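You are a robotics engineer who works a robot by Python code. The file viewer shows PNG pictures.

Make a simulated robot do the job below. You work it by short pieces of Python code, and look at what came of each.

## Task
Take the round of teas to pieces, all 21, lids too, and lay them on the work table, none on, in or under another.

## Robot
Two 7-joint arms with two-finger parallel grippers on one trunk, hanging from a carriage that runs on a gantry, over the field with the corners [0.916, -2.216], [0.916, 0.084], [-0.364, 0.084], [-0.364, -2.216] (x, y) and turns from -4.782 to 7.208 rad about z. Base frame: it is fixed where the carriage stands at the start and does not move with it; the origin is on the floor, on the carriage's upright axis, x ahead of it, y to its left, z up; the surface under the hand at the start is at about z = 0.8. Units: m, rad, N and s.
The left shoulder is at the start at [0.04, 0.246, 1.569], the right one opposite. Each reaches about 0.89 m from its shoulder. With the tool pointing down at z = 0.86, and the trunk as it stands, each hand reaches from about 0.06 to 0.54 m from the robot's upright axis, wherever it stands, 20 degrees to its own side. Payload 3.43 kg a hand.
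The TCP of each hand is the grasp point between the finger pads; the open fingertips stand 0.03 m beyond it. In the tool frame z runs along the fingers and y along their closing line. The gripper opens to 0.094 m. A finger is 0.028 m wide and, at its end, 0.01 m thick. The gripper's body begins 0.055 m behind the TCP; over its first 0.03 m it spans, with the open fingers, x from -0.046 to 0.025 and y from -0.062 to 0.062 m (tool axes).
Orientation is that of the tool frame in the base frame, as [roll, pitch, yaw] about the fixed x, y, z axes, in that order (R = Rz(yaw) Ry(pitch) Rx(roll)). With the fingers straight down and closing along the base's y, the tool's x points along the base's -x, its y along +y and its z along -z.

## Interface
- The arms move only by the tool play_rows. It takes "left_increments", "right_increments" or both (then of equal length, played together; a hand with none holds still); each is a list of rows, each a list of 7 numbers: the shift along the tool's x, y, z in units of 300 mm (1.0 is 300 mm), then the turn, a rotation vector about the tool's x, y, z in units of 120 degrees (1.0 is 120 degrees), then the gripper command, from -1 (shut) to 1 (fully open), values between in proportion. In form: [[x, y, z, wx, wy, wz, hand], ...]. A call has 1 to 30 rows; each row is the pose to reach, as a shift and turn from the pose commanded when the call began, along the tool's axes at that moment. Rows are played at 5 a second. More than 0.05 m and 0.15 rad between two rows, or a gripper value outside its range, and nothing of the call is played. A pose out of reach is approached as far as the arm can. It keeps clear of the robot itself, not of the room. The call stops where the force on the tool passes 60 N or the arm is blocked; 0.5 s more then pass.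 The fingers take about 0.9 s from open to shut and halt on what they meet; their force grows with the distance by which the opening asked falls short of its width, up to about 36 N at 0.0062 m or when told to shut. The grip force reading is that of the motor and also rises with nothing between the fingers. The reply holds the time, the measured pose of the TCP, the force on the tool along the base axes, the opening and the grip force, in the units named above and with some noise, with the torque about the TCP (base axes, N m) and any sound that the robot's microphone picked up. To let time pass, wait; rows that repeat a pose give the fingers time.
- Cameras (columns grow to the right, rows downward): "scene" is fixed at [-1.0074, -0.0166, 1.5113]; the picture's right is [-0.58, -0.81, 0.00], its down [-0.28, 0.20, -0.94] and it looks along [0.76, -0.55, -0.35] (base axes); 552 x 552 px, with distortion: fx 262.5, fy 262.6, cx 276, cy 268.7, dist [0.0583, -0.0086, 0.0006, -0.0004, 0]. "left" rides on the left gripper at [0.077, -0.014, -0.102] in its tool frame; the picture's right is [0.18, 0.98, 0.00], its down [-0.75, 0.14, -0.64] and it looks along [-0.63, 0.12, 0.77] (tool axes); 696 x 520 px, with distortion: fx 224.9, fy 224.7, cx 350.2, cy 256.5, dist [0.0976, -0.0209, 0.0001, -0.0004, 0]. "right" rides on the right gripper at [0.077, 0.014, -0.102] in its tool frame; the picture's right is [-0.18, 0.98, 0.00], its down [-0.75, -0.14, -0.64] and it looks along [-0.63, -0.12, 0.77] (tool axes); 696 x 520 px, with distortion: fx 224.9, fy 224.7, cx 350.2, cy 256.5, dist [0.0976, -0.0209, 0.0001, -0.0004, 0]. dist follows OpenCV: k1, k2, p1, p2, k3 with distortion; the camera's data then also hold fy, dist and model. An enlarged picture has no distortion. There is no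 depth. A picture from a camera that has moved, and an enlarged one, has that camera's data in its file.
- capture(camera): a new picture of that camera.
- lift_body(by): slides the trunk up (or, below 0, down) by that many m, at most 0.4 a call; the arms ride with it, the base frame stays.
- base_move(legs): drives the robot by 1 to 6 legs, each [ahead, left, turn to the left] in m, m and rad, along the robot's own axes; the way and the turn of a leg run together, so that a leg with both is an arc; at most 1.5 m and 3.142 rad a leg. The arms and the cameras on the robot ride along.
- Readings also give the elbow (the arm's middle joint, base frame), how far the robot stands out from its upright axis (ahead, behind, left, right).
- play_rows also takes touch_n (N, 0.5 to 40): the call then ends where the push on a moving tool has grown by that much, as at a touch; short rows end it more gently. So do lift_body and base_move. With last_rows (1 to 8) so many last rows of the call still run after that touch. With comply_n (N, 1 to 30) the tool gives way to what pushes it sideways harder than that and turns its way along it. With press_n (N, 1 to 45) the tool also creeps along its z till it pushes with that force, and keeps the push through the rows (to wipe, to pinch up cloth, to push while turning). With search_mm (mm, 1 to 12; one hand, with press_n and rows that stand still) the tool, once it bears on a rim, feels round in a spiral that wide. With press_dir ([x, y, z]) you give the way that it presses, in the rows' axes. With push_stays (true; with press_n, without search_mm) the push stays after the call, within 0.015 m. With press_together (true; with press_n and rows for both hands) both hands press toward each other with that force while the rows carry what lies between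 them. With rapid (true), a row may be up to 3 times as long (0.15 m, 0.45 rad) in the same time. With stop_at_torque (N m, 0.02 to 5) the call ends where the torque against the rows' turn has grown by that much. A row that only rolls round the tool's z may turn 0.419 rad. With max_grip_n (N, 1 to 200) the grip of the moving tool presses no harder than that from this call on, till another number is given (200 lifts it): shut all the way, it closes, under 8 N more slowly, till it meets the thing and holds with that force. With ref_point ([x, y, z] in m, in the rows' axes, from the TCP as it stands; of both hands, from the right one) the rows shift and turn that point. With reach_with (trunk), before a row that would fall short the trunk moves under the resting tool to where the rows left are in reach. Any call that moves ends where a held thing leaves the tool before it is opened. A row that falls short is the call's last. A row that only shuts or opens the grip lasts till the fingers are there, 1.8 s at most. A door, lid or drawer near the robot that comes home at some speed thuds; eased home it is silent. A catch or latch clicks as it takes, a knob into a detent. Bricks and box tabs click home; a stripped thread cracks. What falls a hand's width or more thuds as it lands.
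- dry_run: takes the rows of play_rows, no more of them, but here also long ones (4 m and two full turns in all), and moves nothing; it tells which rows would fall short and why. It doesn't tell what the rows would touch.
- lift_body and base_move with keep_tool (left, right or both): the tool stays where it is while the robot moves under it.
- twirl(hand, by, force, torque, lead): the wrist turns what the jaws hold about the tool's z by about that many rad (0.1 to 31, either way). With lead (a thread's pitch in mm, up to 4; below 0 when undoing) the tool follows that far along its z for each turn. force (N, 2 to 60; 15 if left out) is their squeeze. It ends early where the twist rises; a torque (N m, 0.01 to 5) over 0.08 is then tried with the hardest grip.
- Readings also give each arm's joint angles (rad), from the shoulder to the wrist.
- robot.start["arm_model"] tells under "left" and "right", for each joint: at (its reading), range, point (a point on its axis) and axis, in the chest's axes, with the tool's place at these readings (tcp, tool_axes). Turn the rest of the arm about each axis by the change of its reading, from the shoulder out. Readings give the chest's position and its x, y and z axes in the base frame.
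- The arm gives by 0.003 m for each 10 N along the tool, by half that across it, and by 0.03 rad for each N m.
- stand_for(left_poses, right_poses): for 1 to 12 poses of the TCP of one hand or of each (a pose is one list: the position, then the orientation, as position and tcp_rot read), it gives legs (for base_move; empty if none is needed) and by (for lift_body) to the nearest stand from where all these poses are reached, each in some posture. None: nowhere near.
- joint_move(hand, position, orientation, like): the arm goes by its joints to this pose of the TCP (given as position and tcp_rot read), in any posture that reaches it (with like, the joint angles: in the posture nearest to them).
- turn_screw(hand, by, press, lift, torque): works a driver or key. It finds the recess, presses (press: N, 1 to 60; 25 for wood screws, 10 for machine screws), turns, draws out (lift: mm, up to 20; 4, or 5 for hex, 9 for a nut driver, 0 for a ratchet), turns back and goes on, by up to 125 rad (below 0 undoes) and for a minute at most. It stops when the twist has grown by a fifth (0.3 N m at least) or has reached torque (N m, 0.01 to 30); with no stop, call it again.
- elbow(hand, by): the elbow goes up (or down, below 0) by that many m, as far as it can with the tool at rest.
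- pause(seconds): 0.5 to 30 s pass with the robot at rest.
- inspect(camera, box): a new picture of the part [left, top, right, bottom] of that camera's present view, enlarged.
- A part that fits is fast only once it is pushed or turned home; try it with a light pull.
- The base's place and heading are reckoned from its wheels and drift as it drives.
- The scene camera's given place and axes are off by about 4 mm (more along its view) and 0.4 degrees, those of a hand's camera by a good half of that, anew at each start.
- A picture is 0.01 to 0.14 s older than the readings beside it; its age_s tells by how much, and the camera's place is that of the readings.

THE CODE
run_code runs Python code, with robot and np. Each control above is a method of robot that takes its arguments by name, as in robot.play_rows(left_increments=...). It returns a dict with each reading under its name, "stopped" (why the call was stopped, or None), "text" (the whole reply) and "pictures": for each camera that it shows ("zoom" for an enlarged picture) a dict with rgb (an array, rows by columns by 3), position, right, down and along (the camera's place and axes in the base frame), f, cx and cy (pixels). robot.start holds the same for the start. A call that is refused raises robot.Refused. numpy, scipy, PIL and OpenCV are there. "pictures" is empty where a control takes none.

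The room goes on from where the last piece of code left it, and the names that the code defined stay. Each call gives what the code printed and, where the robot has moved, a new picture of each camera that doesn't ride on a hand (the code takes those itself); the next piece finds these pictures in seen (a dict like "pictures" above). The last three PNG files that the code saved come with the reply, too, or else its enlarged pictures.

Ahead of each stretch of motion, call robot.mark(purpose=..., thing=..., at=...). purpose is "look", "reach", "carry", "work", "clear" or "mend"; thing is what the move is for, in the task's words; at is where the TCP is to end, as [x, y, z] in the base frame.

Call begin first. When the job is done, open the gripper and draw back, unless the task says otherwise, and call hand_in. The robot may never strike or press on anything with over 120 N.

Request:
begin()

```text
The code runs in /workdir/runs/start0.
time: 0.0
left_position: [0.463, 0.0291, 1.0673]
left_tcp_rot: [-3.142, 0.0, -3.141]
left_ft_force: [-0.3, 0.0, -0.2]
left_wrist_torque: [-0.01, 0.01, 0.04]
left_gripper_width: 0.094
left_grip_force: 0.0
left_joint angles: [0.216, -0.113, -0.449, 1.442, -0.047, -1.686, 0.51]
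left_elbow: [0.1389, 0.1954, 1.2468]
right_position: [0.424, -0.3863, 1.0777]
right_tcp_rot: [3.14, -0.002, -3.141]
right_ft_force: [-0.1, 0.8, -0.5]
right_wrist_torque: [0.01, 0.0, 0.0]
right_gripper_width: 0.0937
right_grip_force: 0.0
right_joint angles: [0.049, 0.01, 0.361, 1.705, -0.037, -1.754, -0.326]
right_elbow: [0.0844, -0.2633, 1.2312]
trunk travel left (down, up): [-0.722, 0.059]
robot x, y, heading: [-0.0016, 0.0021, 0.0]
stands out: [0.515, 0.094, 0.31, 0.448]
chest position: [-0.0008, -0.0002, 1.5684]
chest axes: [[1.0, 0.0, 0.0], [0.0, 1.0, 0.0], [0.0, 0.0, 1.0]]
at 0 s; pictures: scene
```

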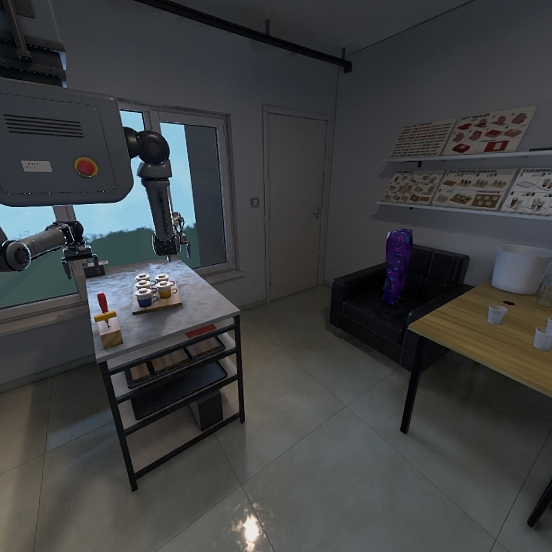

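```python
from PIL import Image
import pickle
def sv(p,name):
    Image.fromarray(p['rgb']).save(name)
r=robot.inspect(camera='scene',box=[70,230,250,380]); z0=r['pictures']['zoom']; sv(z0,'z0.png')
print({k:v for k,v in z0.items() if k!='rgb'}, z0['rgb'].shape)
L0=robot.capture(camera='left')['pictures']['left']; sv(L0,'l0.png')
R0=robot.capture(camera='right')['pictures']['right']; sv(R0,'r0.png')
print({k:v for k,v in L0.items() if k!='rgb'})
print({k:v for k,v in R0.items() if k!='rgb'})
print(robot.start.keys())
print(robot.start['arm_model'])
```

```text
{'position': array([-1.0074, -0.0166,  1.5113]), 'right': array([-0.5827, -0.8127,  0.    ]), 'down': array([-0.2838,  0.2035, -0.937 ]), 'along': array([ 0.7615, -0.546 , -0.3493]), 'f': 833.5, 'cx': 633.4, 'cy': 162.5, 'age_s': 0.057} (552, 552, 3)
{'position': array([0.3864, 0.0158, 1.1718]), 'right': array([-1.858e-01,  9.826e-01,  2.000e-04]), 'down': array([0.7529, 0.1423, 0.6425]), 'along': array([ 0.6314,  0.1195, -0.7663]), 'f': 224.9, 'cx': 350.2, 'cy': 256.5, 'fy': 224.7, 'dist': array([ 0.0976, -0.0209,  0.0001, -0.0004,  0.    ]), 'model': 'radial', 'age_s': 0.035}
{'position': array([ 0.3479, -0.3744,  1.1783]), 'right': array([ 1.838e-01,  9.829e-01, -1.000e-04]), 'down': array([ 0.7537, -0.1408,  0.642 ]), 'along': array([ 0.6311, -0.1181, -0.7667]), 'f': 224.9, 'cx': 350.2, 'cy': 256.5, 'fy': 224.7, 'dist': array([ 0.0976, -0.0209,  0.0001, -0.0004,  0.    ]), 'model': 'radial', 'age_s': 0.036}
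dict_keys(['stopped', 'text', 'time', 'left_position', 'left_tcp_rot', 'left_ft_force', 'left_wrist_torque', 'left_gripper_width', 'left_grip_force', 'left_joint angles', 'left_elbow', 'right_position', 'right_tcp_rot', 'right_ft_force', 'right_wrist_torque', 'right_gripper_width', 'right_grip_force', 'right_joint angles', 'right_elbow', 'trunk travel left (down, up)', 'robot x, y, heading', 'stands out', 'chest position', 'chest axes', 'pictures', 'arm_model'])
{'left': {'at': [0.21712, -0.11275, -0.44925, 1.44094, -0.04747, -1.68512, 0.50946], 'range': [[-1.15192, 2.96706], [-0.40143, 2.56563], [-2.56563, 2.56563], [0.03491, 2.51327], [-1.46608, 1.46608], [-2.00713, 2.00713], [-3.00197, 3.00197]], 'point': [[0.04, 0.1732, 0.0], [0.04, 0.2462, 0.0], [0.0617, 0.2347, -0.0986], [0.1397, 0.1946, -0.3212], [0.3946, 0.0676, -0.32], [0.4623, 0.0297, -0.311], [0.4624, 0.0297, -0.366]], 'axis': [[0.0, -1.0, 0.0], [0.9765, 0.0, 0.2153], [-0.214, 0.1125, 0.9703], [-0.4459, -0.8951, 0.0054], [-0.0997, 0.0557, 0.9935], [-0.4876, -0.8731, 0.0], [0.0, 0.0001, 1.0]], 'slides': [False, False, False, False, False, False, False], 'tcp': [0.4624, 0.0297, -0.501], 'tool_axes': [[-1.0, -0.0001, 0.0], [-0.0001, 1.0, -0.0001], [0.0, -0.0001, -1.0]]}, 'right': {'at': [0.04817, 0.01117, 0.36128, 1.70431, -0.03613, -1.75353, -0.32603], 'range': [[-1.15192, 2.96706], [-0.40143, 2.56563], [-2.56563, 2.56563], [0.03491, 2.51327], [-1.46608, 1.46608], [-2.00713, 2.00713], [-3.00197, 3.00197]], 'point': [[0.04, -0.1732, 0.0], [0.04, -0.2462, 0.0], [0.0449, -0.2473, -0.1015], [0.0855, -0.261, -0.3368], [0.3511, -0.3616, -0.3162], [0.424, -0.3862, -0.302], [0.424, -0.3862, -0.357]], 'axis': [[0.0, -1.0, 0.0], [-0.9988, 0.0, -0.0481], [0.0481, -0.0111, -0.9988], [-0.3536, -0.9354, -0.0066], [0.1721, -0.0581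, -0.9834], [-0.3202, -0.9473, -0.0001], [0.0, 0.0001, -1.0]], 'slides': [False, False, False, False, False, False, False], 'tcp': [0.424, -0.3862, -0.492], 'tool_axes': [[-1.0, -0.0001, 0.0], [-0.0001, 1.0, 0.0001], [0.0, 0.0001, -1.0]]}}
at 0 s; pictures: z0.png, l0.png, r0.png
```

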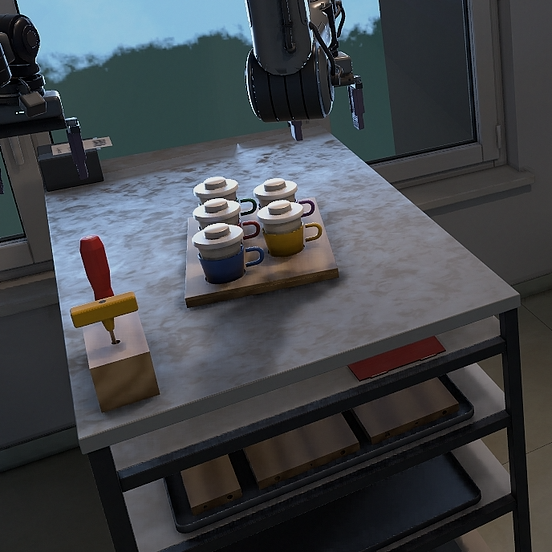

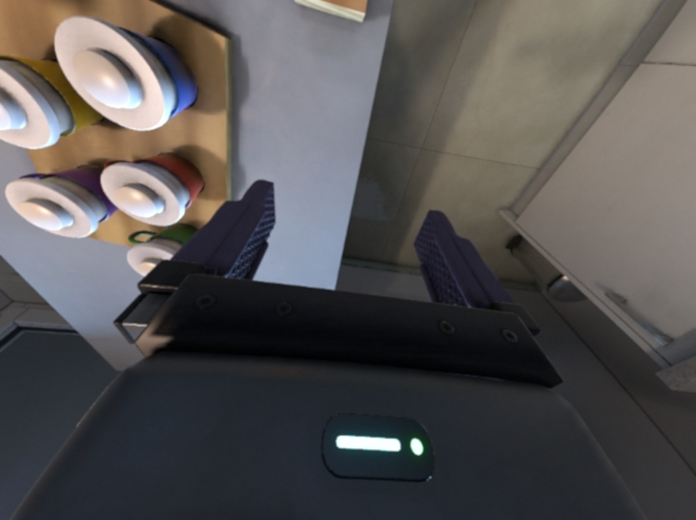

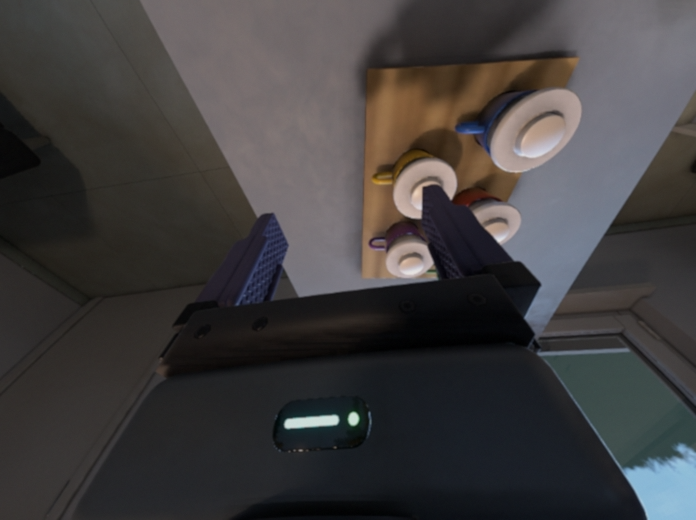

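```python
r=robot.inspect(camera='scene',box=[125,272,185,332]); z1=r['pictures']['zoom']; sv(z1,'z1.png')
r=robot.inspect(camera='left',box=[0,0,280,280]); z2=r['pictures']['zoom']; sv(z2,'z2.png')
r=robot.inspect(camera='right',box=[350,45,600,295]); z3=r['pictures']['zoom']; sv(z3,'z3.png')
for z in (z1,z2,z3): print({k:v for k,v in z.items() if k!='rgb'}, z['rgb'].shape)
```

```text
{'position': array([-1.0074, -0.0166,  1.5113]), 'right': array([-0.5827, -0.8127,  0.    ]), 'down': array([-0.2838,  0.2035, -0.937 ]), 'along': array([ 0.7615, -0.546 , -0.3493]), 'f': 2439.9, 'cx': 1383.6, 'cy': -30.1, 'age_s': 0.057} (552, 552, 3)
{'position': array([0.3864, 0.0158, 1.1718]), 'right': array([-1.858e-01,  9.826e-01,  2.000e-04]), 'down': array([0.7529, 0.1423, 0.6425]), 'along': array([ 0.6314,  0.1195, -0.7663]), 'f': 448.1, 'cx': 653.9, 'cy': 470.7, 'age_s': 0.035} (517, 696, 3)
{'position': array([ 0.3479, -0.3744,  1.1783]), 'right': array([ 1.838e-01,  9.829e-01, -1.000e-04]), 'down': array([ 0.7537, -0.1408,  0.642 ]), 'along': array([ 0.6311, -0.1181, -0.7667]), 'f': 489.8, 'cx': 96.2, 'cy': 433.5, 'age_s': 0.036} (517, 696, 3)
at 0 s; pictures: z1.png, z2.png, z3.png
```

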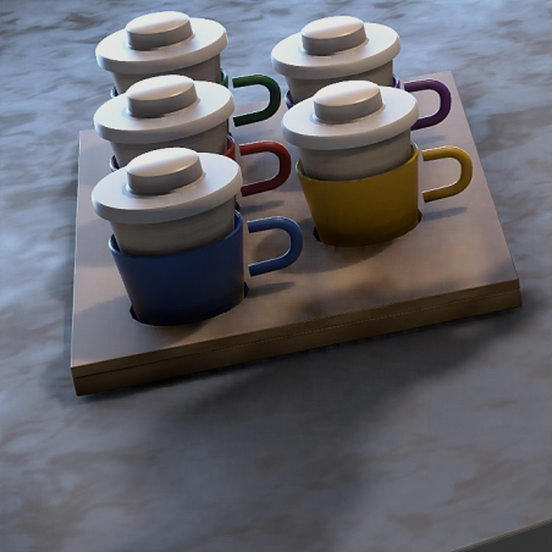

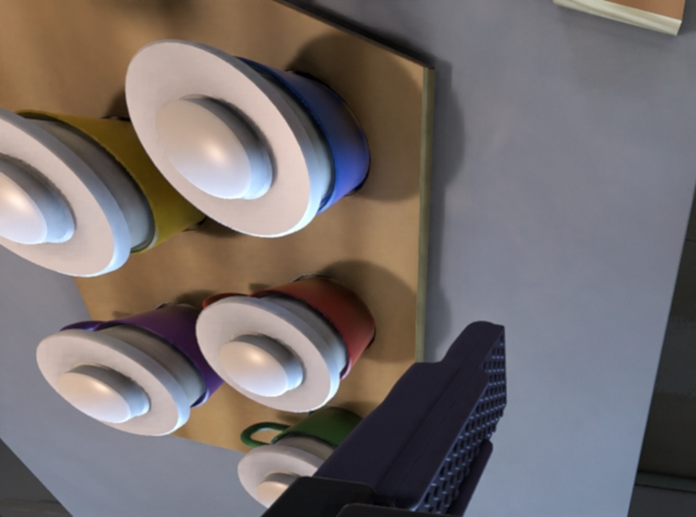

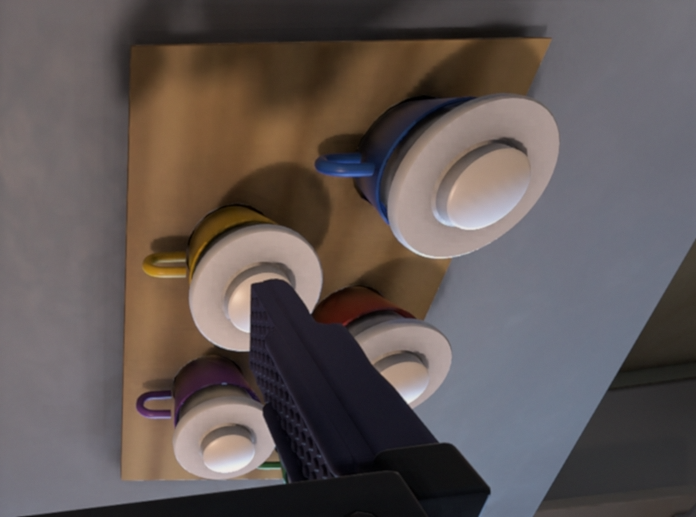

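```python
import cv2
from scipy.spatial.transform import Rotation as Rot
from scipy.optimize import least_squares
def Kof(p):
    return np.array([[p['f'],0,p['cx']],[0,p.get('fy',p['f']),p['cy']],[0,0,1.]]), np.array(p.get('dist',np.zeros(5)),float)
def Rof(p):
    M=np.array([p['right'],p['down'],p['along']],float).T
    U,S,Vt=np.linalg.svd(M); return U@Vt
def ray(p,u,v):
    K,D=Kof(p)
    n=cv2.undistortPointsIter(np.array([[[u,v]]],float),K,D,None,None,(cv2.TERM_CRITERIA_COUNT|cv2.TERM_CRITERIA_EPS,50,1e-9))[0,0]
    d=Rof(p)@np.array([n[0],n[1],1.]); return np.array(p['position'],float),d/np.linalg.norm(d)
def onz(p,u,v,z):
    o,d=ray(p,u,v); return o+d*(z-o[2])/d[2]
def proj(p,P):
    K,D=Kof(p); P=np.atleast_2d(P).astype(float)
    c=(P-np.array(p['position']))@Rof(p)
    return cv2.projectPoints(c,np.zeros(3),np.zeros(3),K,D)[0][:,0,:]
def tri(*obs):
    A=np.zeros((3,3));b=np.zeros(3);rs=[]
    for p,u,v in obs:
        o,d=ray(p,u,v); M=np.eye(3)-np.outer(d,d); A+=M;b+=M@o; rs.append((o,M))
    X=np.linalg.solve(A,b); return X,[round(float(np.linalg.norm(M@(X-o))),4) for o,M in rs]
np.set_printoptions(precision=4,suppress=True,linewidth=160)
print('tray corner near-left',tri((z1,71,367),(z2,431,68),(z3,551,38)))
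print('tray corner near-right',tri((z1,520,278),(z3,132,45)))
print('tray corner far-right',tri((z1,452,72),(z3,122,480)))
print('blue knob',tri((z1,164,157),(z2,206,148),(z3,491,187)))
print('red knob',tri((z1,161,84),(z2,254,366)))
print('purple knob',tri((z1,333,25),(z2,96,394),(z3,229,452)))
for nm,uv in dict(nl=(78,441),nr=(520,294),fr=(330,133),fl=(44,192)).items():
    print(nm,onz(z0,*uv,0.8))
r=robot.inspect(camera='scene',box=[75,245,135,305]); z4=r['pictures']['zoom']; sv(z4,'z4.png')
r=robot.inspect(camera='scene',box=[80,285,150,355]); z5=r['pictures']['zoom']; sv(z5,'z5.png')
r=robot.inspect(camera='scene',box=[150,245,250,345]); z6=r['pictures']['zoom']; sv(z6,'z6.png')
```

```text
tray corner near-left (array([ 0.401 , -0.1185,  0.8208]), [0.0037, 0.0048, 0.0028])
tray corner near-right (array([ 0.3606, -0.3572,  0.8251]), [0.0009, 0.0009])
tray corner far-right (array([ 0.6995, -0.4146,  0.8295]), [0.0009, 0.0009])
blue knob (array([ 0.4457, -0.191 ,  0.9138]), [0.0038, 0.0035, 0.0021])
red knob (array([ 0.5623, -0.2095,  0.9156]), [0.0033, 0.0033])
purple knob (array([ 0.6045, -0.3222,  0.9132]), [0.0045, 0.0032, 0.0025])
nl [0.1255 0.0516 0.8   ]
nr [ 0.1316 -0.5937  0.8   ]
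fr [ 1.2061 -0.5958  0.8   ]
fl [1.1567 0.0501 0.8   ]
at 0 s; pictures: z4.png, z5.png, z6.png
```

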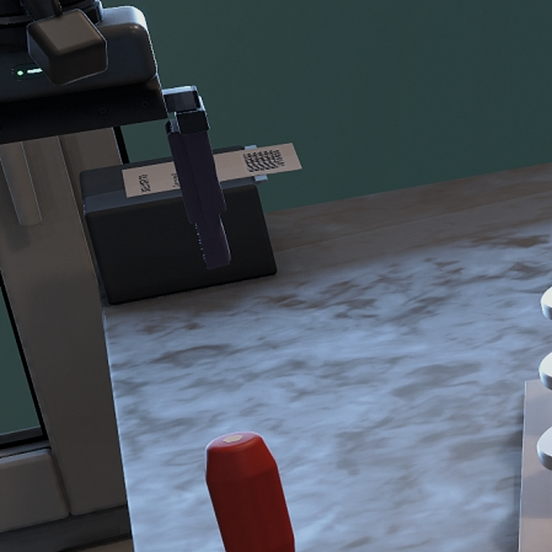

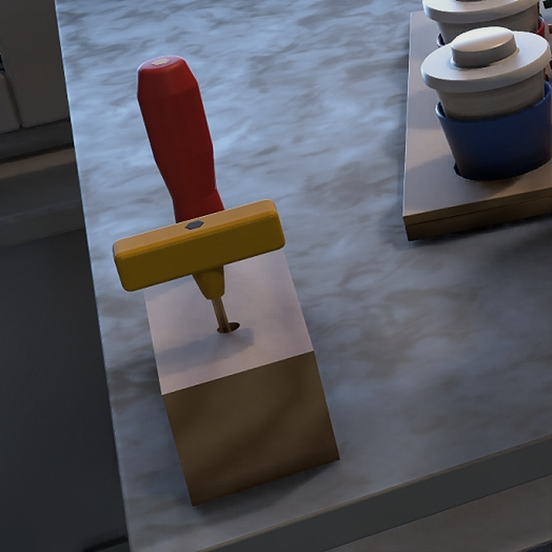

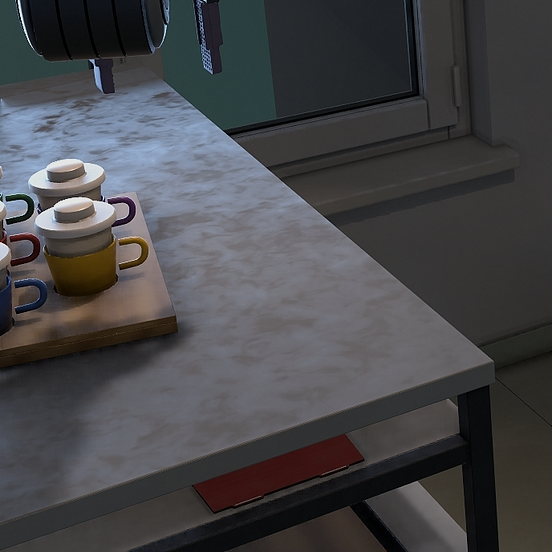

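```python
r=robot.inspect(camera='scene',box=[132,284,160,312]); z7=r['pictures']['zoom']; sv(z7,'z7.png')
r=robot.inspect(camera='left',box=[45,5,205,140]); z8=r['pictures']['zoom']; sv(z8,'z8.png')
r=robot.inspect(camera='left',box=[0,140,210,280]); z9=r['pictures']['zoom']; sv(z9,'z9.png')
```

```text
at 0 s; pictures: z7.png, z8.png, z9.png
```

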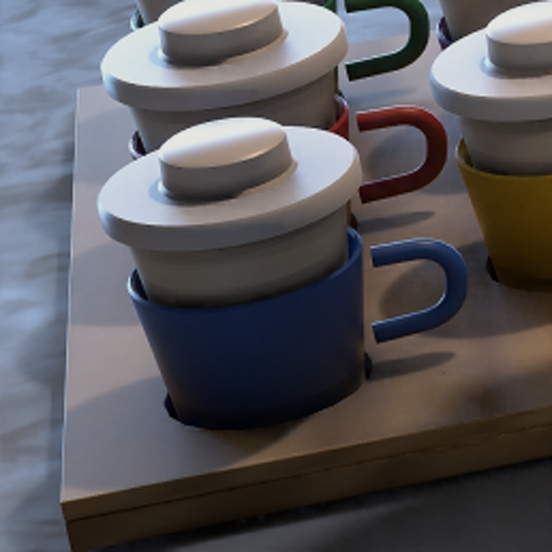

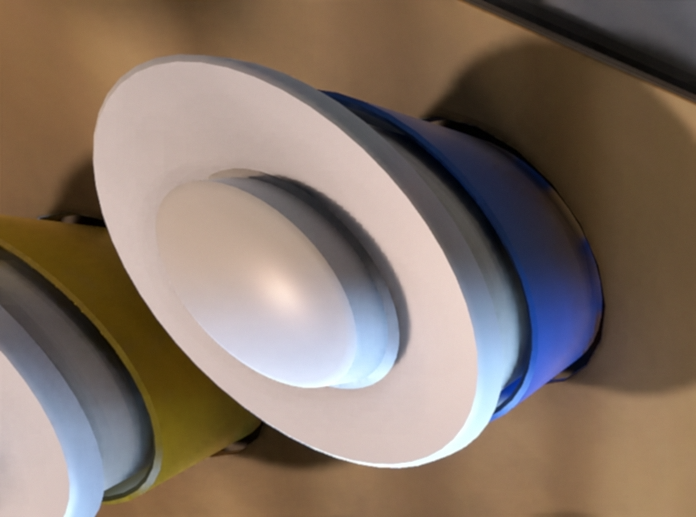

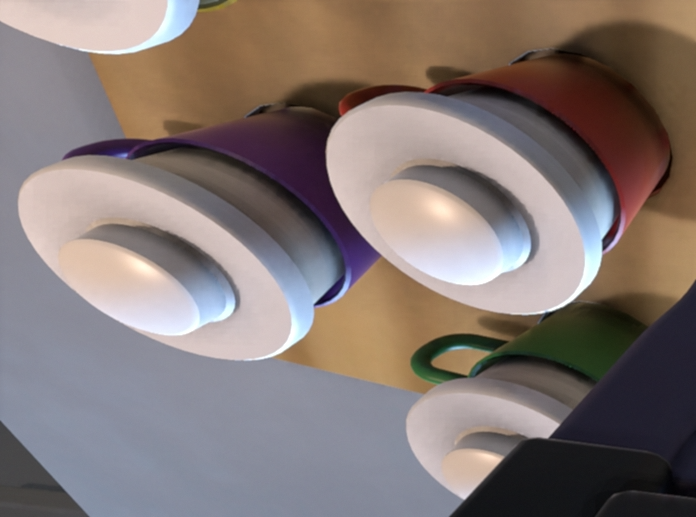

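```python
from scipy.ndimage import map_coordinates, gaussian_filter
def circ(c,r,n=72,a0=0,a1=2*np.pi):
    a=np.linspace(a0,a1,n); return np.c_[c[0]+r*np.cos(a),c[1]+r*np.sin(a),np.full(n,c[2])]
def fitc(obs,x0,z=None,r=None):
    # obs: list of (pic,[(u,v)..]); horizontal circle
    rays=[ray(p,u,v) for p,pts in obs for u,v in pts]
    O=np.array([a for a,b in rays]);D=np.array([b for a,b in rays])
    def unp(x):
        x=list(x); cx,cy=x[:2]; k=2
        if z is None: zz=x[k];k+=1
        else: zz=z
        rr=x[k] if r is None else r
        return cx,cy,zz,rr
    def f(x):
        cx,cy,zz,rr=unp(x); P=O+D*((zz-O[:,2])/D[:,2])[:,None]
        return np.hypot(P[:,0]-cx,P[:,1]-cy)-rr
    xi=list(x0[:2])+([x0[2]] if z is None else [])+([x0[3]] if r is None else [])
    s=least_squares(f,xi,loss='soft_l1',f_scale=0.0007)
    return np.array(unp(s.x)),float(np.sqrt(np.mean(s.fun**2)))
def draw(p,curves,name,scale=1,pts=None):
    im=cv2.resize(p['rgb'],None,fx=scale,fy=scale,interpolation=cv2.INTER_CUBIC).copy()
    for i,c in enumerate(curves):
        uv=(proj(p,c)+0.5)*scale-0.5
        for q in uv:
            if np.all(np.abs(q)<5000): cv2.circle(im,(int(round(q[0])),int(round(q[1]))),1,[(255,0,0),(0,255,0),(0,255,255),(255,0,255)][i%4],-1)
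    Image.fromarray(im).save(name)
b8=[(95,150),(120,80),(185,60),(380,163),(450,265),(477,370),(460,430),(400,464),(320,452),(240,405),(160,310),(110,220)]
b3=[(510,96),(545,108),(559,148),(540,200),(490,243),(440,256),(405,237),(394,200),(410,155),(455,112)]
cb,e=fitc([(z8,b8),(z3,b3)],[0.446,-0.19,0.9,0.039]); print('blue',cb,e)
p9=[(19,203),(40,172),(90,166),(180,197),(260,255),(292,320),(270,354),(220,358),(120,325),(45,265)]
p3=[(175,440),(185,410),(215,395),(250,401),(272,450),(255,472),(222,479),(190,467)]
cp,e=fitc([(z9,p9),(z3,p3)],[0.6,-0.32,0.9,0.039]); print('purple',cp,e)
r9=[(327,150),(350,112),(400,102),(480,125),(560,195),(584,260),(565,302),(520,314),(440,293),(360,230)]
r3=[(400,321),(435,329),(452,356),(443,383),(415,407),(370,330)]
cr,e=fitc([(z9,r9),(z3,r3)],[0.56,-0.21,0.9,0.039]); print('red',cr,e)
y3=[(191,292),(205,252),(235,231),(270,225),(305,239),(323,272),(315,303),(235,351),(205,333)]
y2=[(0,112),(50,140),(95,190),(113,240),(100,272),(60,275),(0,243)]
cy_,e=fitc([(z3,y3),(z2,y2)],[0.5,-0.3,0.9,0.039]); print('yellow',cy_,e)
g9=[(406,428),(420,398),(460,386),(510,398),(550,420),(420,462),(455,493)]
cg,e=fitc([(z9,g9)],[0.68,-0.23,0.9,0.039],z=cr[2],r=cr[3]); print('green',cg,e)
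cs=[cb,cr,cg,cy_,cp]
for p,n in((z2,'a.png'),(z3,'b.png'),(z1,'c.png')): draw(p,[circ(c,c[3]) for c in cs],n,1.5)
```

```text
blue [ 0.4471 -0.1919  0.8968  0.0389] 0.0009924219285054978
purple [ 0.6076 -0.3232  0.8989  0.0393] 0.003831993125754466
red [ 0.5671 -0.212   0.8964  0.0394] 0.0015050996999741541
yellow [ 0.4879 -0.3041  0.8974  0.04  ] 0.001443651698683244
green [ 0.6878 -0.2325  0.8964  0.0394] 0.0012198115588427003
at 0 s; pictures: a.png, b.png, c.png
```

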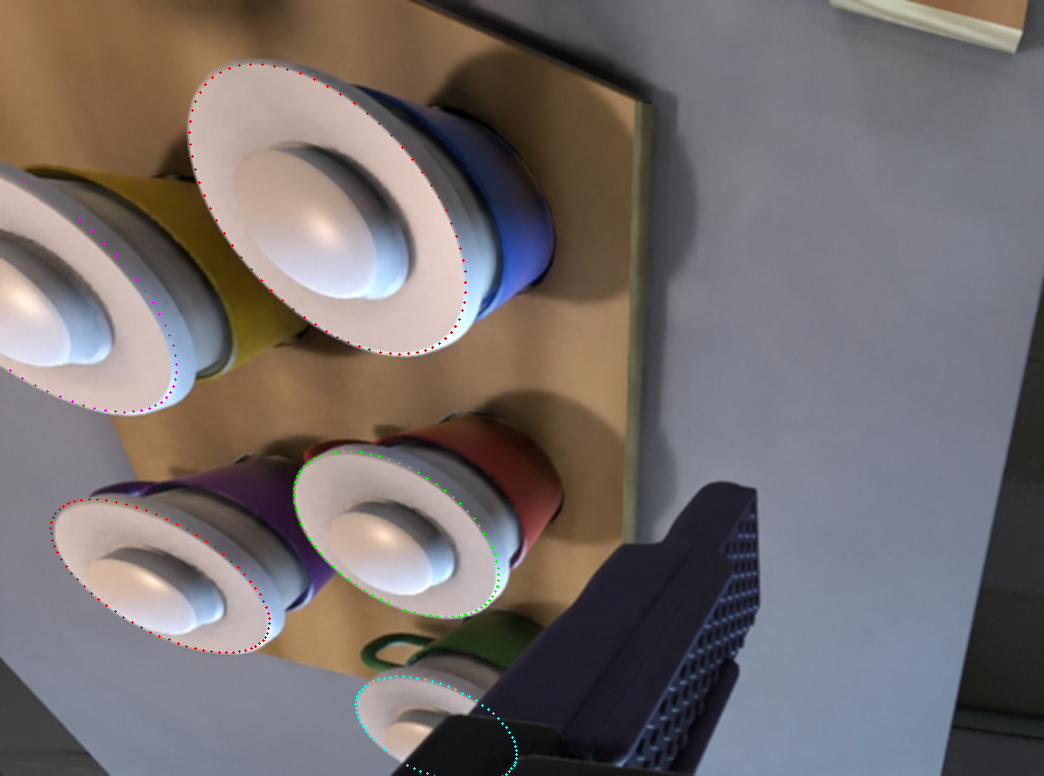

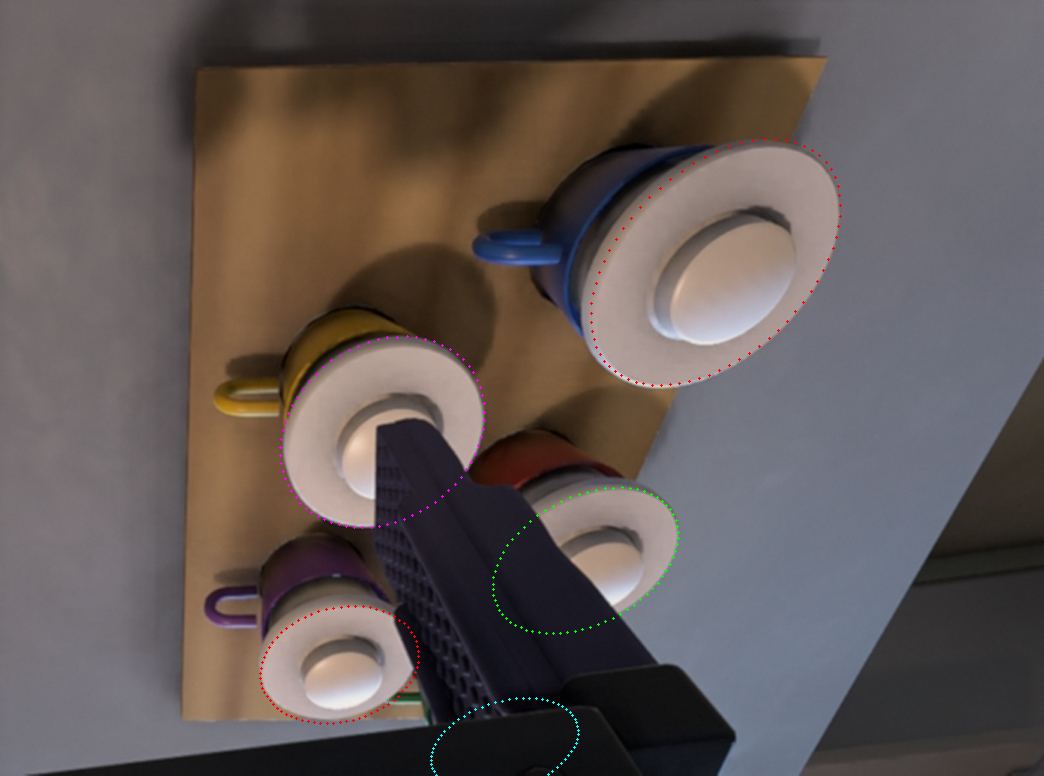

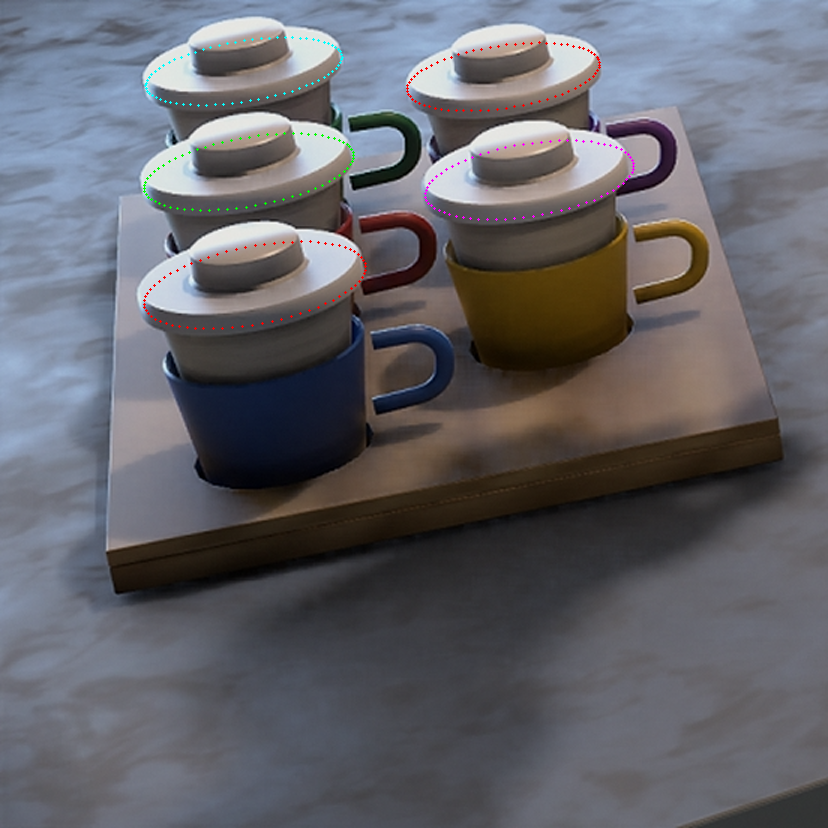

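```python
S={}
def upd(r):
    for k,v in r.items():
        if k not in('pictures','text'): S[k]=v
upd(robot.start)
def Rdown(yaw=0.): return Rot.from_euler('z',yaw).as_matrix()@np.diag([-1.,1,-1])
def meas(h): return np.array(S[h+'_position'],float),Rot.from_euler('xyz',S[h+'_tcp_rot']).as_matrix()
def yawof(R): return np.arctan2(-R[1,0],-R[0,0])
cmd={'left':[np.array([0.4627,0.0293,1.0673]),Rdown(0),0.094],'right':[np.array([0.424,-0.3863,1.0772]),Rdown(0),0.094]}
def mkrows(h,poses):
    p0,R0,_=cmd[h]; rows=[]
    for p,R,w in poses:
        rows.append([float(x) for x in list(R0.T@(np.array(p)-p0)/0.3)+list(Rot.from_matrix(R0.T@R).as_rotvec()/(2*np.pi/3))+[np.clip(2*w/0.094-1,-1,1)]])
    return rows
def brief(h,r):
    p,R=meas(h)
    print(f"t={r['time']} {h} p={p} yaw={np.degrees(yawof(R)):.1f} tilt={np.degrees(np.arccos(min(1,-R[2,2]))):.1f} w={r[h+'_gripper_width']} gf={r[h+'_grip_force']} F={r[h+'_ft_force']} stop={r['stopped']}")
    std=('time','left_','right_','trunk travel','robot x','stands out','chest ')
    for l in r['text'].split('\n'):
        if l.strip() and not l.startswith(std): print('   |',l)
def play(h,poses,**kw):
    assert len(poses)<=30,len(poses)
    r=robot.play_rows(**{h+'_increments':mkrows(h,poses)},**kw); upd(r)
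    p,R,w=poses[-1]; pm,Rm=meas(h)
    if r['stopped'] or np.linalg.norm(pm-p)>0.004: cmd[h]=[pm,np.array(R) if Rot.from_matrix(Rm.T@R).magnitude()<0.02 else Rm,w]
    else: cmd[h]=[np.array(p,float),np.array(R),w]
    brief(h,r); return r
def dry(h,poses):
    r=robot.dry_run(**{h+'_increments':mkrows(h,poses)}); return r['text']
def dense(wps,rad):
    wps=[np.array(w,float) for w in wps]; out=[wps[0]]
    if np.isscalar(rad): rad=[rad]*(len(wps)-2)
    def line(a,b):
        n=max(2,int(np.linalg.norm(b-a)/0.001)+1); out.extend(list(np.linspace(a,b,n))[1:])
    for i in range(1,len(wps)-1):
        a,b,c=wps[i-1:i+2]; la,lc=np.linalg.norm(b-a),np.linalg.norm(c-b)
        ra=min(rad[i-1],la*(1 if i==1 else .5)); rc=min(rad[i-1],lc*(1 if i==len(wps)-2 else .5))
        A=b+(a-b)/la*ra; C=b+(c-b)/lc*rc
        if np.linalg.norm(A-out[-1])>1e-6: line(out[-1],A)
        t=np.linspace(0,1,int((ra+rc)/0.001)+3)[1:,None]; out.extend(list((1-t)**2*A+2*t*(1-t)*b+t*t*C))
    if np.linalg.norm(wps[-1]-out[-1])>1e-6: line(out[-1],wps[-1])
    return np.array(out)
def sstep(x): x=np.clip(x,0,1); return x*x*(3-2*x)
def path(h,wps,rad=0.05,yaw=None,w=None,vmax=0.21,acc=0.35,slow0=None,slow1=None,wspan=(0.3,0.8),p0=None):
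    P=dense([cmd[h][0] if p0 is None else p0]+list(wps),rad); ds=np.linalg.norm(np.diff(P,axis=0),axis=1); s=np.r_[0,np.cumsum(ds)]
    hs=np.r_[0,np.cumsum(np.linalg.norm(np.diff(P[:,:2],axis=0),axis=1))]
    fr=hs/hs[-1] if hs[-1]>0.02 else s/s[-1]
    y0=yawof(cmd[h][1]); y1=y0 if yaw is None else yaw; Y=y0+(y1-y0)*(0.5*fr+0.5*sstep(fr))
    v=np.full(len(s),vmax); dy=np.abs(np.gradient(Y,s)); v=np.minimum(v,0.68/np.maximum(dy,1e-6))
    if slow0: v[s<slow0[0]]=np.minimum(v[s<slow0[0]],slow0[1])
    if slow1: m=s>s[-1]-slow1[0]; v[m]=np.minimum(v[m],slow1[1])
    v[0]=v[-1]=0
    for i in range(1,len(s)): v[i]=min(v[i],np.sqrt(v[i-1]**2+2*acc*ds[i-1]))
    for i in range(len(s)-2,-1,-1): v[i]=min(v[i],np.sqrt(v[i+1]**2+2*acc*ds[i]))
    t=np.r_[0,np.cumsum(2*ds/np.maximum(v[1:]+v[:-1],1e-4))]; n=max(1,int(np.ceil(t[-1]/0.2)))
    si=np.interp(np.linspace(0,t[-1],n+1)[1:],t,s); w0=cmd[h][2]; w1=w0 if w is None else w
    out=[]
    for x in si:
        f=(x/s[-1]-wspan[0])/(wspan[1]-wspan[0])
        out.append((np.array([np.interp(x,s,P[:,k]) for k in range(3)]),Rdown(np.interp(x,s,Y)),w1 if f>=0 else w0))
    return out
def grip(h,w,n=1,**kw): return play(h,[(cmd[h][0],cmd[h][1],w)]*n,**kw)
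PICS=[]
def cap(h,box=None,name=None):
    p=(robot.inspect(camera=h,box=[int(b) for b in box])['pictures']['zoom'] if box is not None else robot.capture(camera=h)['pictures'][h])
    p['cam']=h; PICS.append(p)
    if name: sv(p,name)
    return p
def boxat(p,P,half):
    u,v=proj(p,P)[0]; H,W=p['rgb'].shape[:2]; hw=half*W/H
    u=np.clip(u,hw,W-hw); v=np.clip(v,half,H-half); return [u-hw,v-half,u+hw,v+half]
# obstacles
print('block bottom',onz(z5,192,505,0.8),onz(z5,340,460,0.8))
def onx(p,u,v,x):
    o,d=ray(p,u,v); return o+d*(x-o[0])/d[0]
xb=onz(z5,192,505,0.8)[0]; t=onx(z5,162,394,xb); print('block top',t, 'far',onz(z5,284,250,t[2]))
print('block far corner from left cam',onz(L0,363,21,0.8),onz(L0,294,2,0.8))
print('hole',onz(z5,228,327,t[2]))
print('driver top',onx(z5,163,62,0.27),'T',onx(z5,115,245,0.2),onx(z5,275,203,0.2))
print('printer',onz(z4,110,303,0.8),onz(z4,276,274,0.8))
print('left edge',onz(L0,393,5,0.8),onz(L0,338,270,0.8),'right edge',onz(R0,143,3,0.8),onz(R0,250,215,0.8))
for tgt in ([0.447,-0.192,0.86],[0.488,-0.304,0.86],[0.195,-0.19,0.84],[0.195,-0.52,0.84],[0.295,-0.52,0.84],[0.295,-0.19,0.84],[0.195,-0.3,1.0]):
    print(tgt,dry('right',[(tgt,Rdown(0),0.06)]))
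```

```text
block bottom [0.1754 0.0214 0.8   ] [ 0.1736 -0.0491  0.8   ]
block top [0.1754 0.0215 0.87  ] far [ 0.3043 -0.0495  0.87  ]
block far corner from left cam [0.3561 0.0246 0.8   ] [ 0.3573 -0.0502  0.8   ]
hole [ 0.2287 -0.0136  0.87  ]
driver top [ 0.27   -0.0143  1.0155] T [0.2    0.0252 0.9488] [ 0.2    -0.0479  0.9496]
printer [1.1589 0.0439 0.8   ] [ 1.1544 -0.0644  0.8   ]
left edge [0.3395 0.0536 0.8   ] [0.7372 0.054  0.8   ] right edge [ 0.2707 -0.5853  0.8   ] [ 0.5255 -0.5979  0.8   ]
[0.447, -0.192, 0.86] every row is in reach
[0.488, -0.304, 0.86] every row is in reach
[0.195, -0.19, 0.84] every row is in reach
[0.195, -0.52, 0.84] every row is in reach
[0.295, -0.52, 0.84] every row is in reach
[0.295, -0.19, 0.84] every row is in reach
[0.195, -0.3, 1.0] right hand would fall short: row 1 (row 1: the arm would meet the robot's body; short by 0.025 m and 0.0 rad; another posture of the arm reaches the last pose; with reach_with the robot looks for a place from which the rows are in reach)
at 0 s; pictures: scene
```

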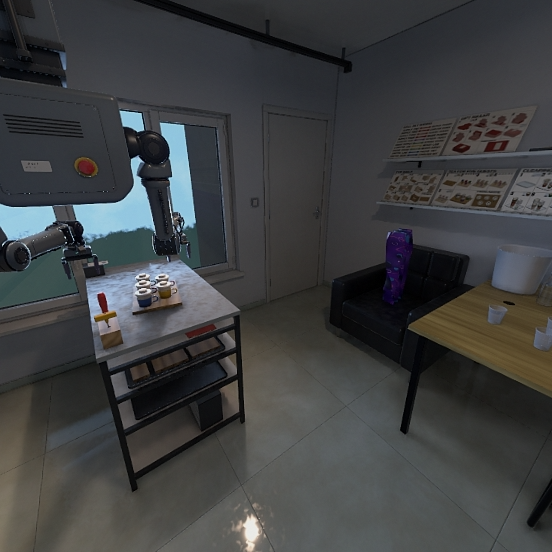

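```python
robot.mark(purpose='reach',thing='lid of the blue tea',at=[0.447,-0.192,0.93])
ps=path('right',[[0.447,-0.192,1.02],[0.447,-0.192,0.972]],rad=0.06,w=0.064)
print(len(ps),dry('right',ps))
r=play('right',ps)
R1=cap('right',name='r1.png')
R1z=cap('right',boxat(R1,[0.447,-0.192,0.89],80),'r1z.png')
L1z=cap('left',[0,0,280,210],'l1z.png')
```

```text
9 every row is in reach
t=2.2 right p=[ 0.4457 -0.1915  0.9708] yaw=0.0 tilt=0.2 w=0.064 gf=0.0 F=[-0.2, 1.8, -0.8] stop=None
   | right joints allow a turn about the tool's z of: [1.745, -5.76]
at 2 s; pictures: scene, r1.png, r1z.png, l1z.png
```

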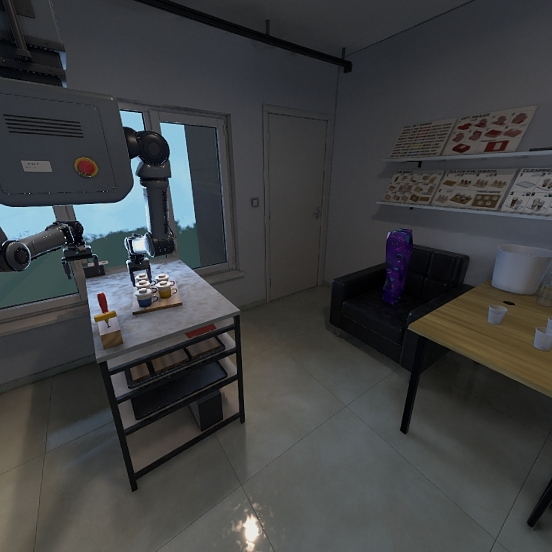

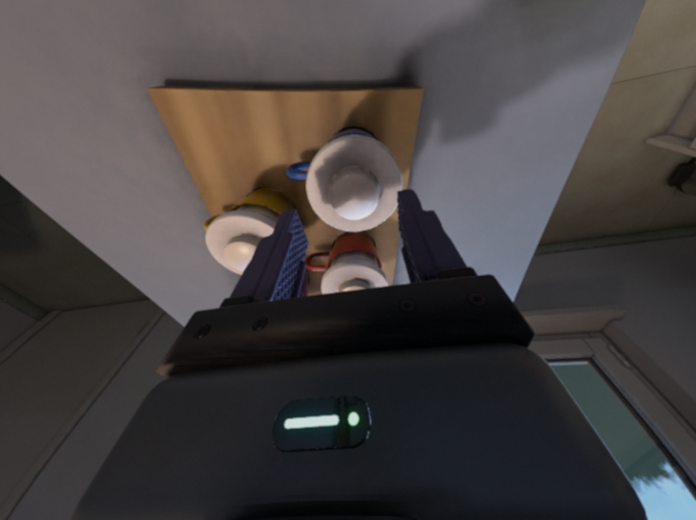

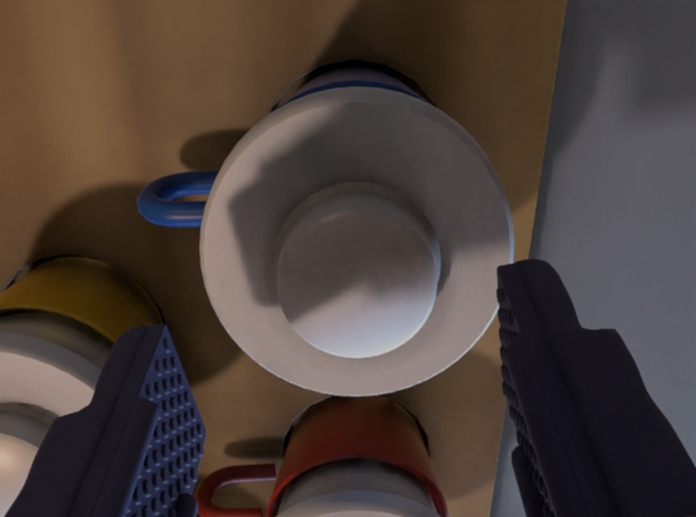

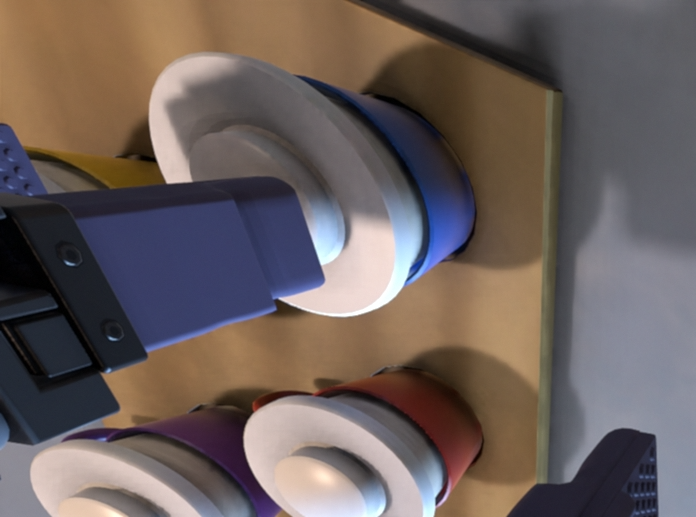

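```python
def edges(p,c,r,side='all',rng=0.0025,n=60,half=80,thr=3.0,amask=None):
    # image edge points near the projection of a horizontal circle; side: near/far as seen from the camera
    img=gaussian_filter(p['rgb'].astype(float),(1.2,1.2,0)); o=np.array(p['position']); a0=np.arctan2(o[1]-c[1],o[0]-c[0])
    if side=='all': A=np.linspace(0,2*np.pi,n,endpoint=False)
    elif isinstance(side,tuple): A=a0+np.radians(np.linspace(side[0],side[1],n//2))
    else: A=a0+(0 if side=='near' else np.pi)+np.radians(np.linspace(-half,half,n//2))
    pts=[];H,W=img.shape[:2]; dr=np.linspace(-rng,rng,41)
    for a in A:
        P=np.c_[c[0]+(r+dr)*np.cos(a),c[1]+(r+dr)*np.sin(a),np.full(41,c[2])]; uv=proj(p,P)
        if uv.min()<2 or uv[:,0].max()>W-3 or uv[:,1].max()>H-3: continue
        val=np.stack([map_coordinates(img[...,k],[uv[:,1],uv[:,0]],order=1) for k in range(3)],1)
        step=np.linalg.norm(uv[-1]-uv[0])/40
        g=np.linalg.norm(val[4:]-val[:-4],axis=1)/(4*step); k=np.argmax(g)
        if 0<k<len(g)-1 and g[k]>thr: pts.append(tuple(uv[k+2]))
    return pts
def fitmulti(items,x0,free,iters=3,rng=0.003,verbose=True):
    # items: (pic, dz_key or value, r_key or value, side); x0 dict with x,y,z,...
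    x=dict(x0)
    val=lambda k,x: x[k] if isinstance(k,str) else k
    for it in range(iters):
        obs=[]
        for p,dz,rr,side in items:
            pts=edges(p,[x['x'],x['y'],x['z']+val(dz,x)],val(rr,x),side,rng=rng*(1 if it==0 else 0.6))
            if not pts: continue
            rays=[ray(p,*q) for q in pts]; obs.append((np.array([a for a,b in rays]),np.array([b for a,b in rays]),dz,rr))
        def f(v,split=False):
            xx=dict(x); xx.update(zip(free,v)); out=[]
            for O,D,dz,rr in obs:
                P=O+D*((xx['z']+val(dz,xx)-O[:,2])/D[:,2])[:,None]; out.append(np.hypot(P[:,0]-xx['x'],P[:,1]-xx['y'])-val(rr,xx))
            return out if split else np.concatenate(out)
        s=least_squares(f,[x[k] for k in free],loss='cauchy',f_scale=0.0004); x.update(zip(free,s.x))
    if verbose: print({k:round(float(v),4) for k,v in x.items()},[(len(e),round(float(np.median(np.abs(e)))*1000,2)) for e in f(s.x,True)])
    return x
x0=dict(x=0.447,y=-0.192,z=0.899,r=0.039,t=-0.007)
it=lambda p:[(p,0,'r','far'),(p,'t','r','near')]
a=fitmulti(it(R1z)+it(z3),x0,['x','y','z','r','t'])
b=fitmulti(it(R1z)+it(z3)+[(z8,0,'r','all')],x0,['x','y','z','r','t'])
# tray corners from several views
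print('NL',tri((z3,551,38),(R1,423,88.5)),tri((z3,551,38),(R1,423,88.5),(L1z,553,90)))
print('NR',tri((z3,132,45),(R1,149,88)))
# where do the finger tips appear against the model
pm,Rm=meas('right'); w=S['right_gripper_width']
tips=[np.array([pm+Rm@np.array([x,sg*(w/2+d),0.03]) for x in np.linspace(-.014,.014,15)]) for sg in(1,-1) for d in (0,0.01)]
cur=[circ([b['x'],b['y'],b['z']],b['r']),circ([b['x'],b['y'],b['z']+b['t']],b['r']),circ([b['x'],b['y'],b['z']+0.012],0.019)]
draw(R1z,cur+tips,'a.png',1.5); draw(L1z,cur+tips,'b.png',1.5); draw(z7,cur,'c.png',1.5)
```

```text
{'x': 0.4486, 'y': -0.1905, 'z': 0.8943, 'r': 0.0393, 't': -0.0068} [(29, 0.19), (29, 0.09), (30, 0.43), (25, 0.16)]
{'x': 0.4476, 'y': -0.1919, 'z': 0.8968, 'r': 0.0391, 't': -0.0066} [(17, 0.53), (30, 0.81), (30, 0.33), (28, 0.19), (60, 0.3)]
NL (array([ 0.4019, -0.1206,  0.8191]), [0.0, 0.0]) (array([ 0.4012, -0.1186,  0.8154]), [0.0013, 0.0015, 0.0023])
NR (array([ 0.3615, -0.3558,  0.8152]), [0.0004, 0.0004])
at 2 s; pictures: a.png, b.png, c.png
```

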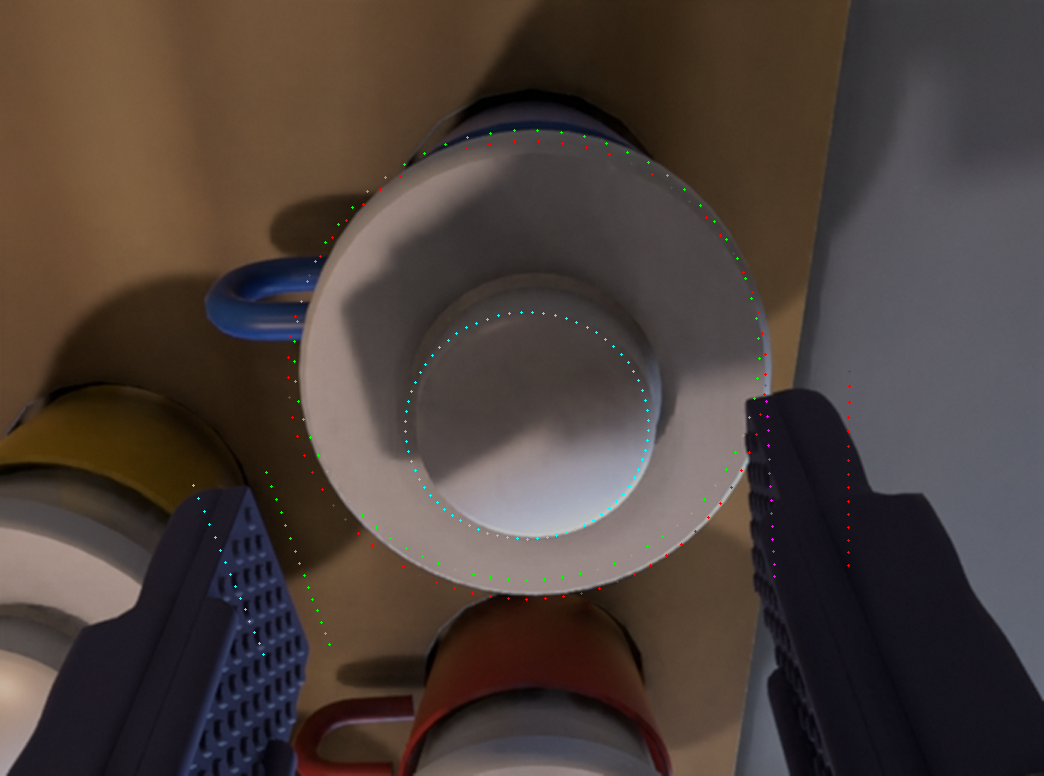

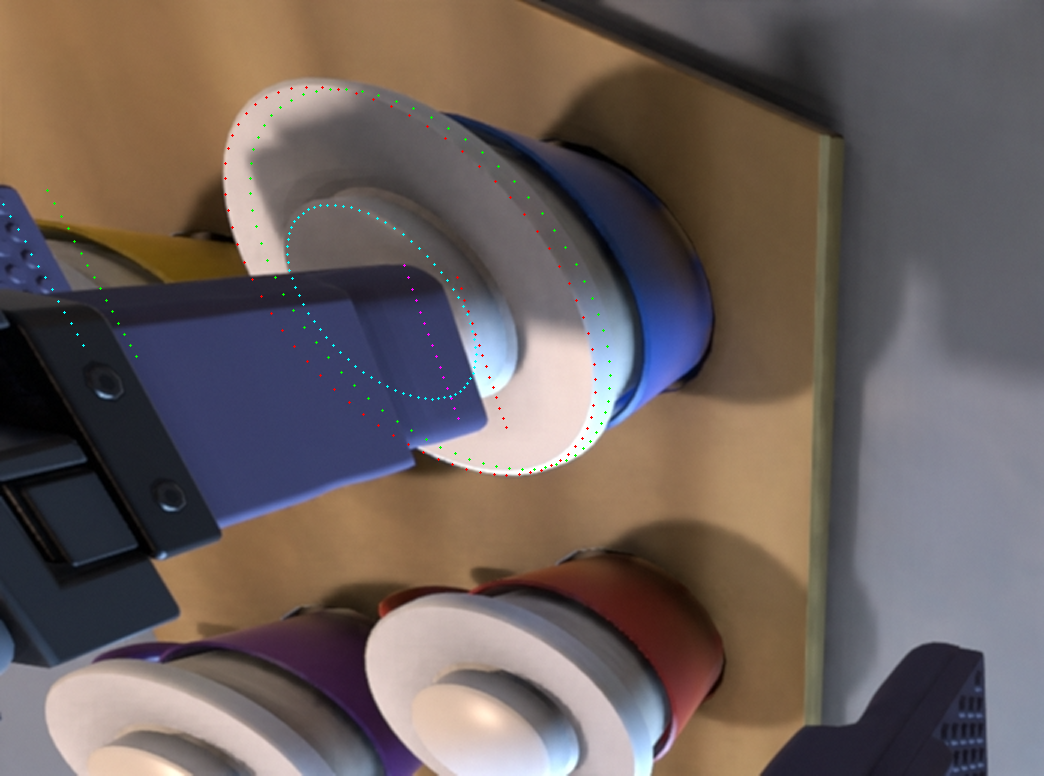

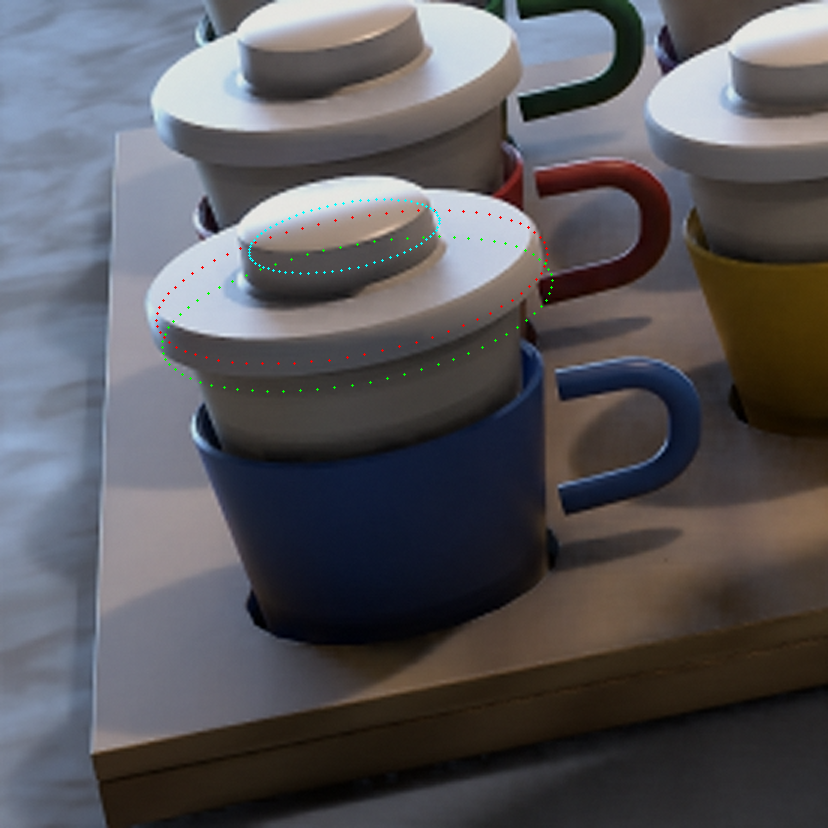

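```python
FR1=cap('right',[270,160,430,280],'a.png')
FL1=cap('left',[240,150,460,315],'b.png')
SC1=cap('scene',[120,255,170,305],'c.png')
for p in (FR1,FL1): print({k:v for k,v in p.items() if k!='rgb'})
r=robot.mark(purpose='reach',thing='lid of the blue tea',at=[0.447,-0.19,0.929]); print(r)
print({k:S[k] for k in S if 'position' in k or 'rot' in k})
```

```text
{'position': array([ 0.3708, -0.1789,  1.0719]), 'right': array([ 0.1836,  0.983 , -0.0024]), 'down': array([ 0.7542, -0.1393,  0.6416]), 'along': array([ 0.6304, -0.1195, -0.7669]), 'f': 981.5, 'cx': 348.5, 'cy': 414.6, 'age_s': 0.03, 'cam': 'right'}
{'position': array([0.3864, 0.0159, 1.1718]), 'right': array([-0.1859,  0.9826,  0.0004]), 'down': array([0.7528, 0.1422, 0.6427]), 'along': array([ 0.6315,  0.1197, -0.7661]), 'f': 714.9, 'cx': 348.2, 'cy': 332.1, 'age_s': 0.029, 'cam': 'left'}
{'pictures': {}}
{'left_position': [0.463, 0.0292, 1.0673], 'left_tcp_rot': [-3.142, 0.0, -3.141], 'right_position': [0.4457, -0.1915, 0.9708], 'right_tcp_rot': [3.14, -0.003, -3.141], 'chest position': [-0.0008, -0.0002, 1.5684]}
at 2 s; pictures: a.png, b.png, c.png
```

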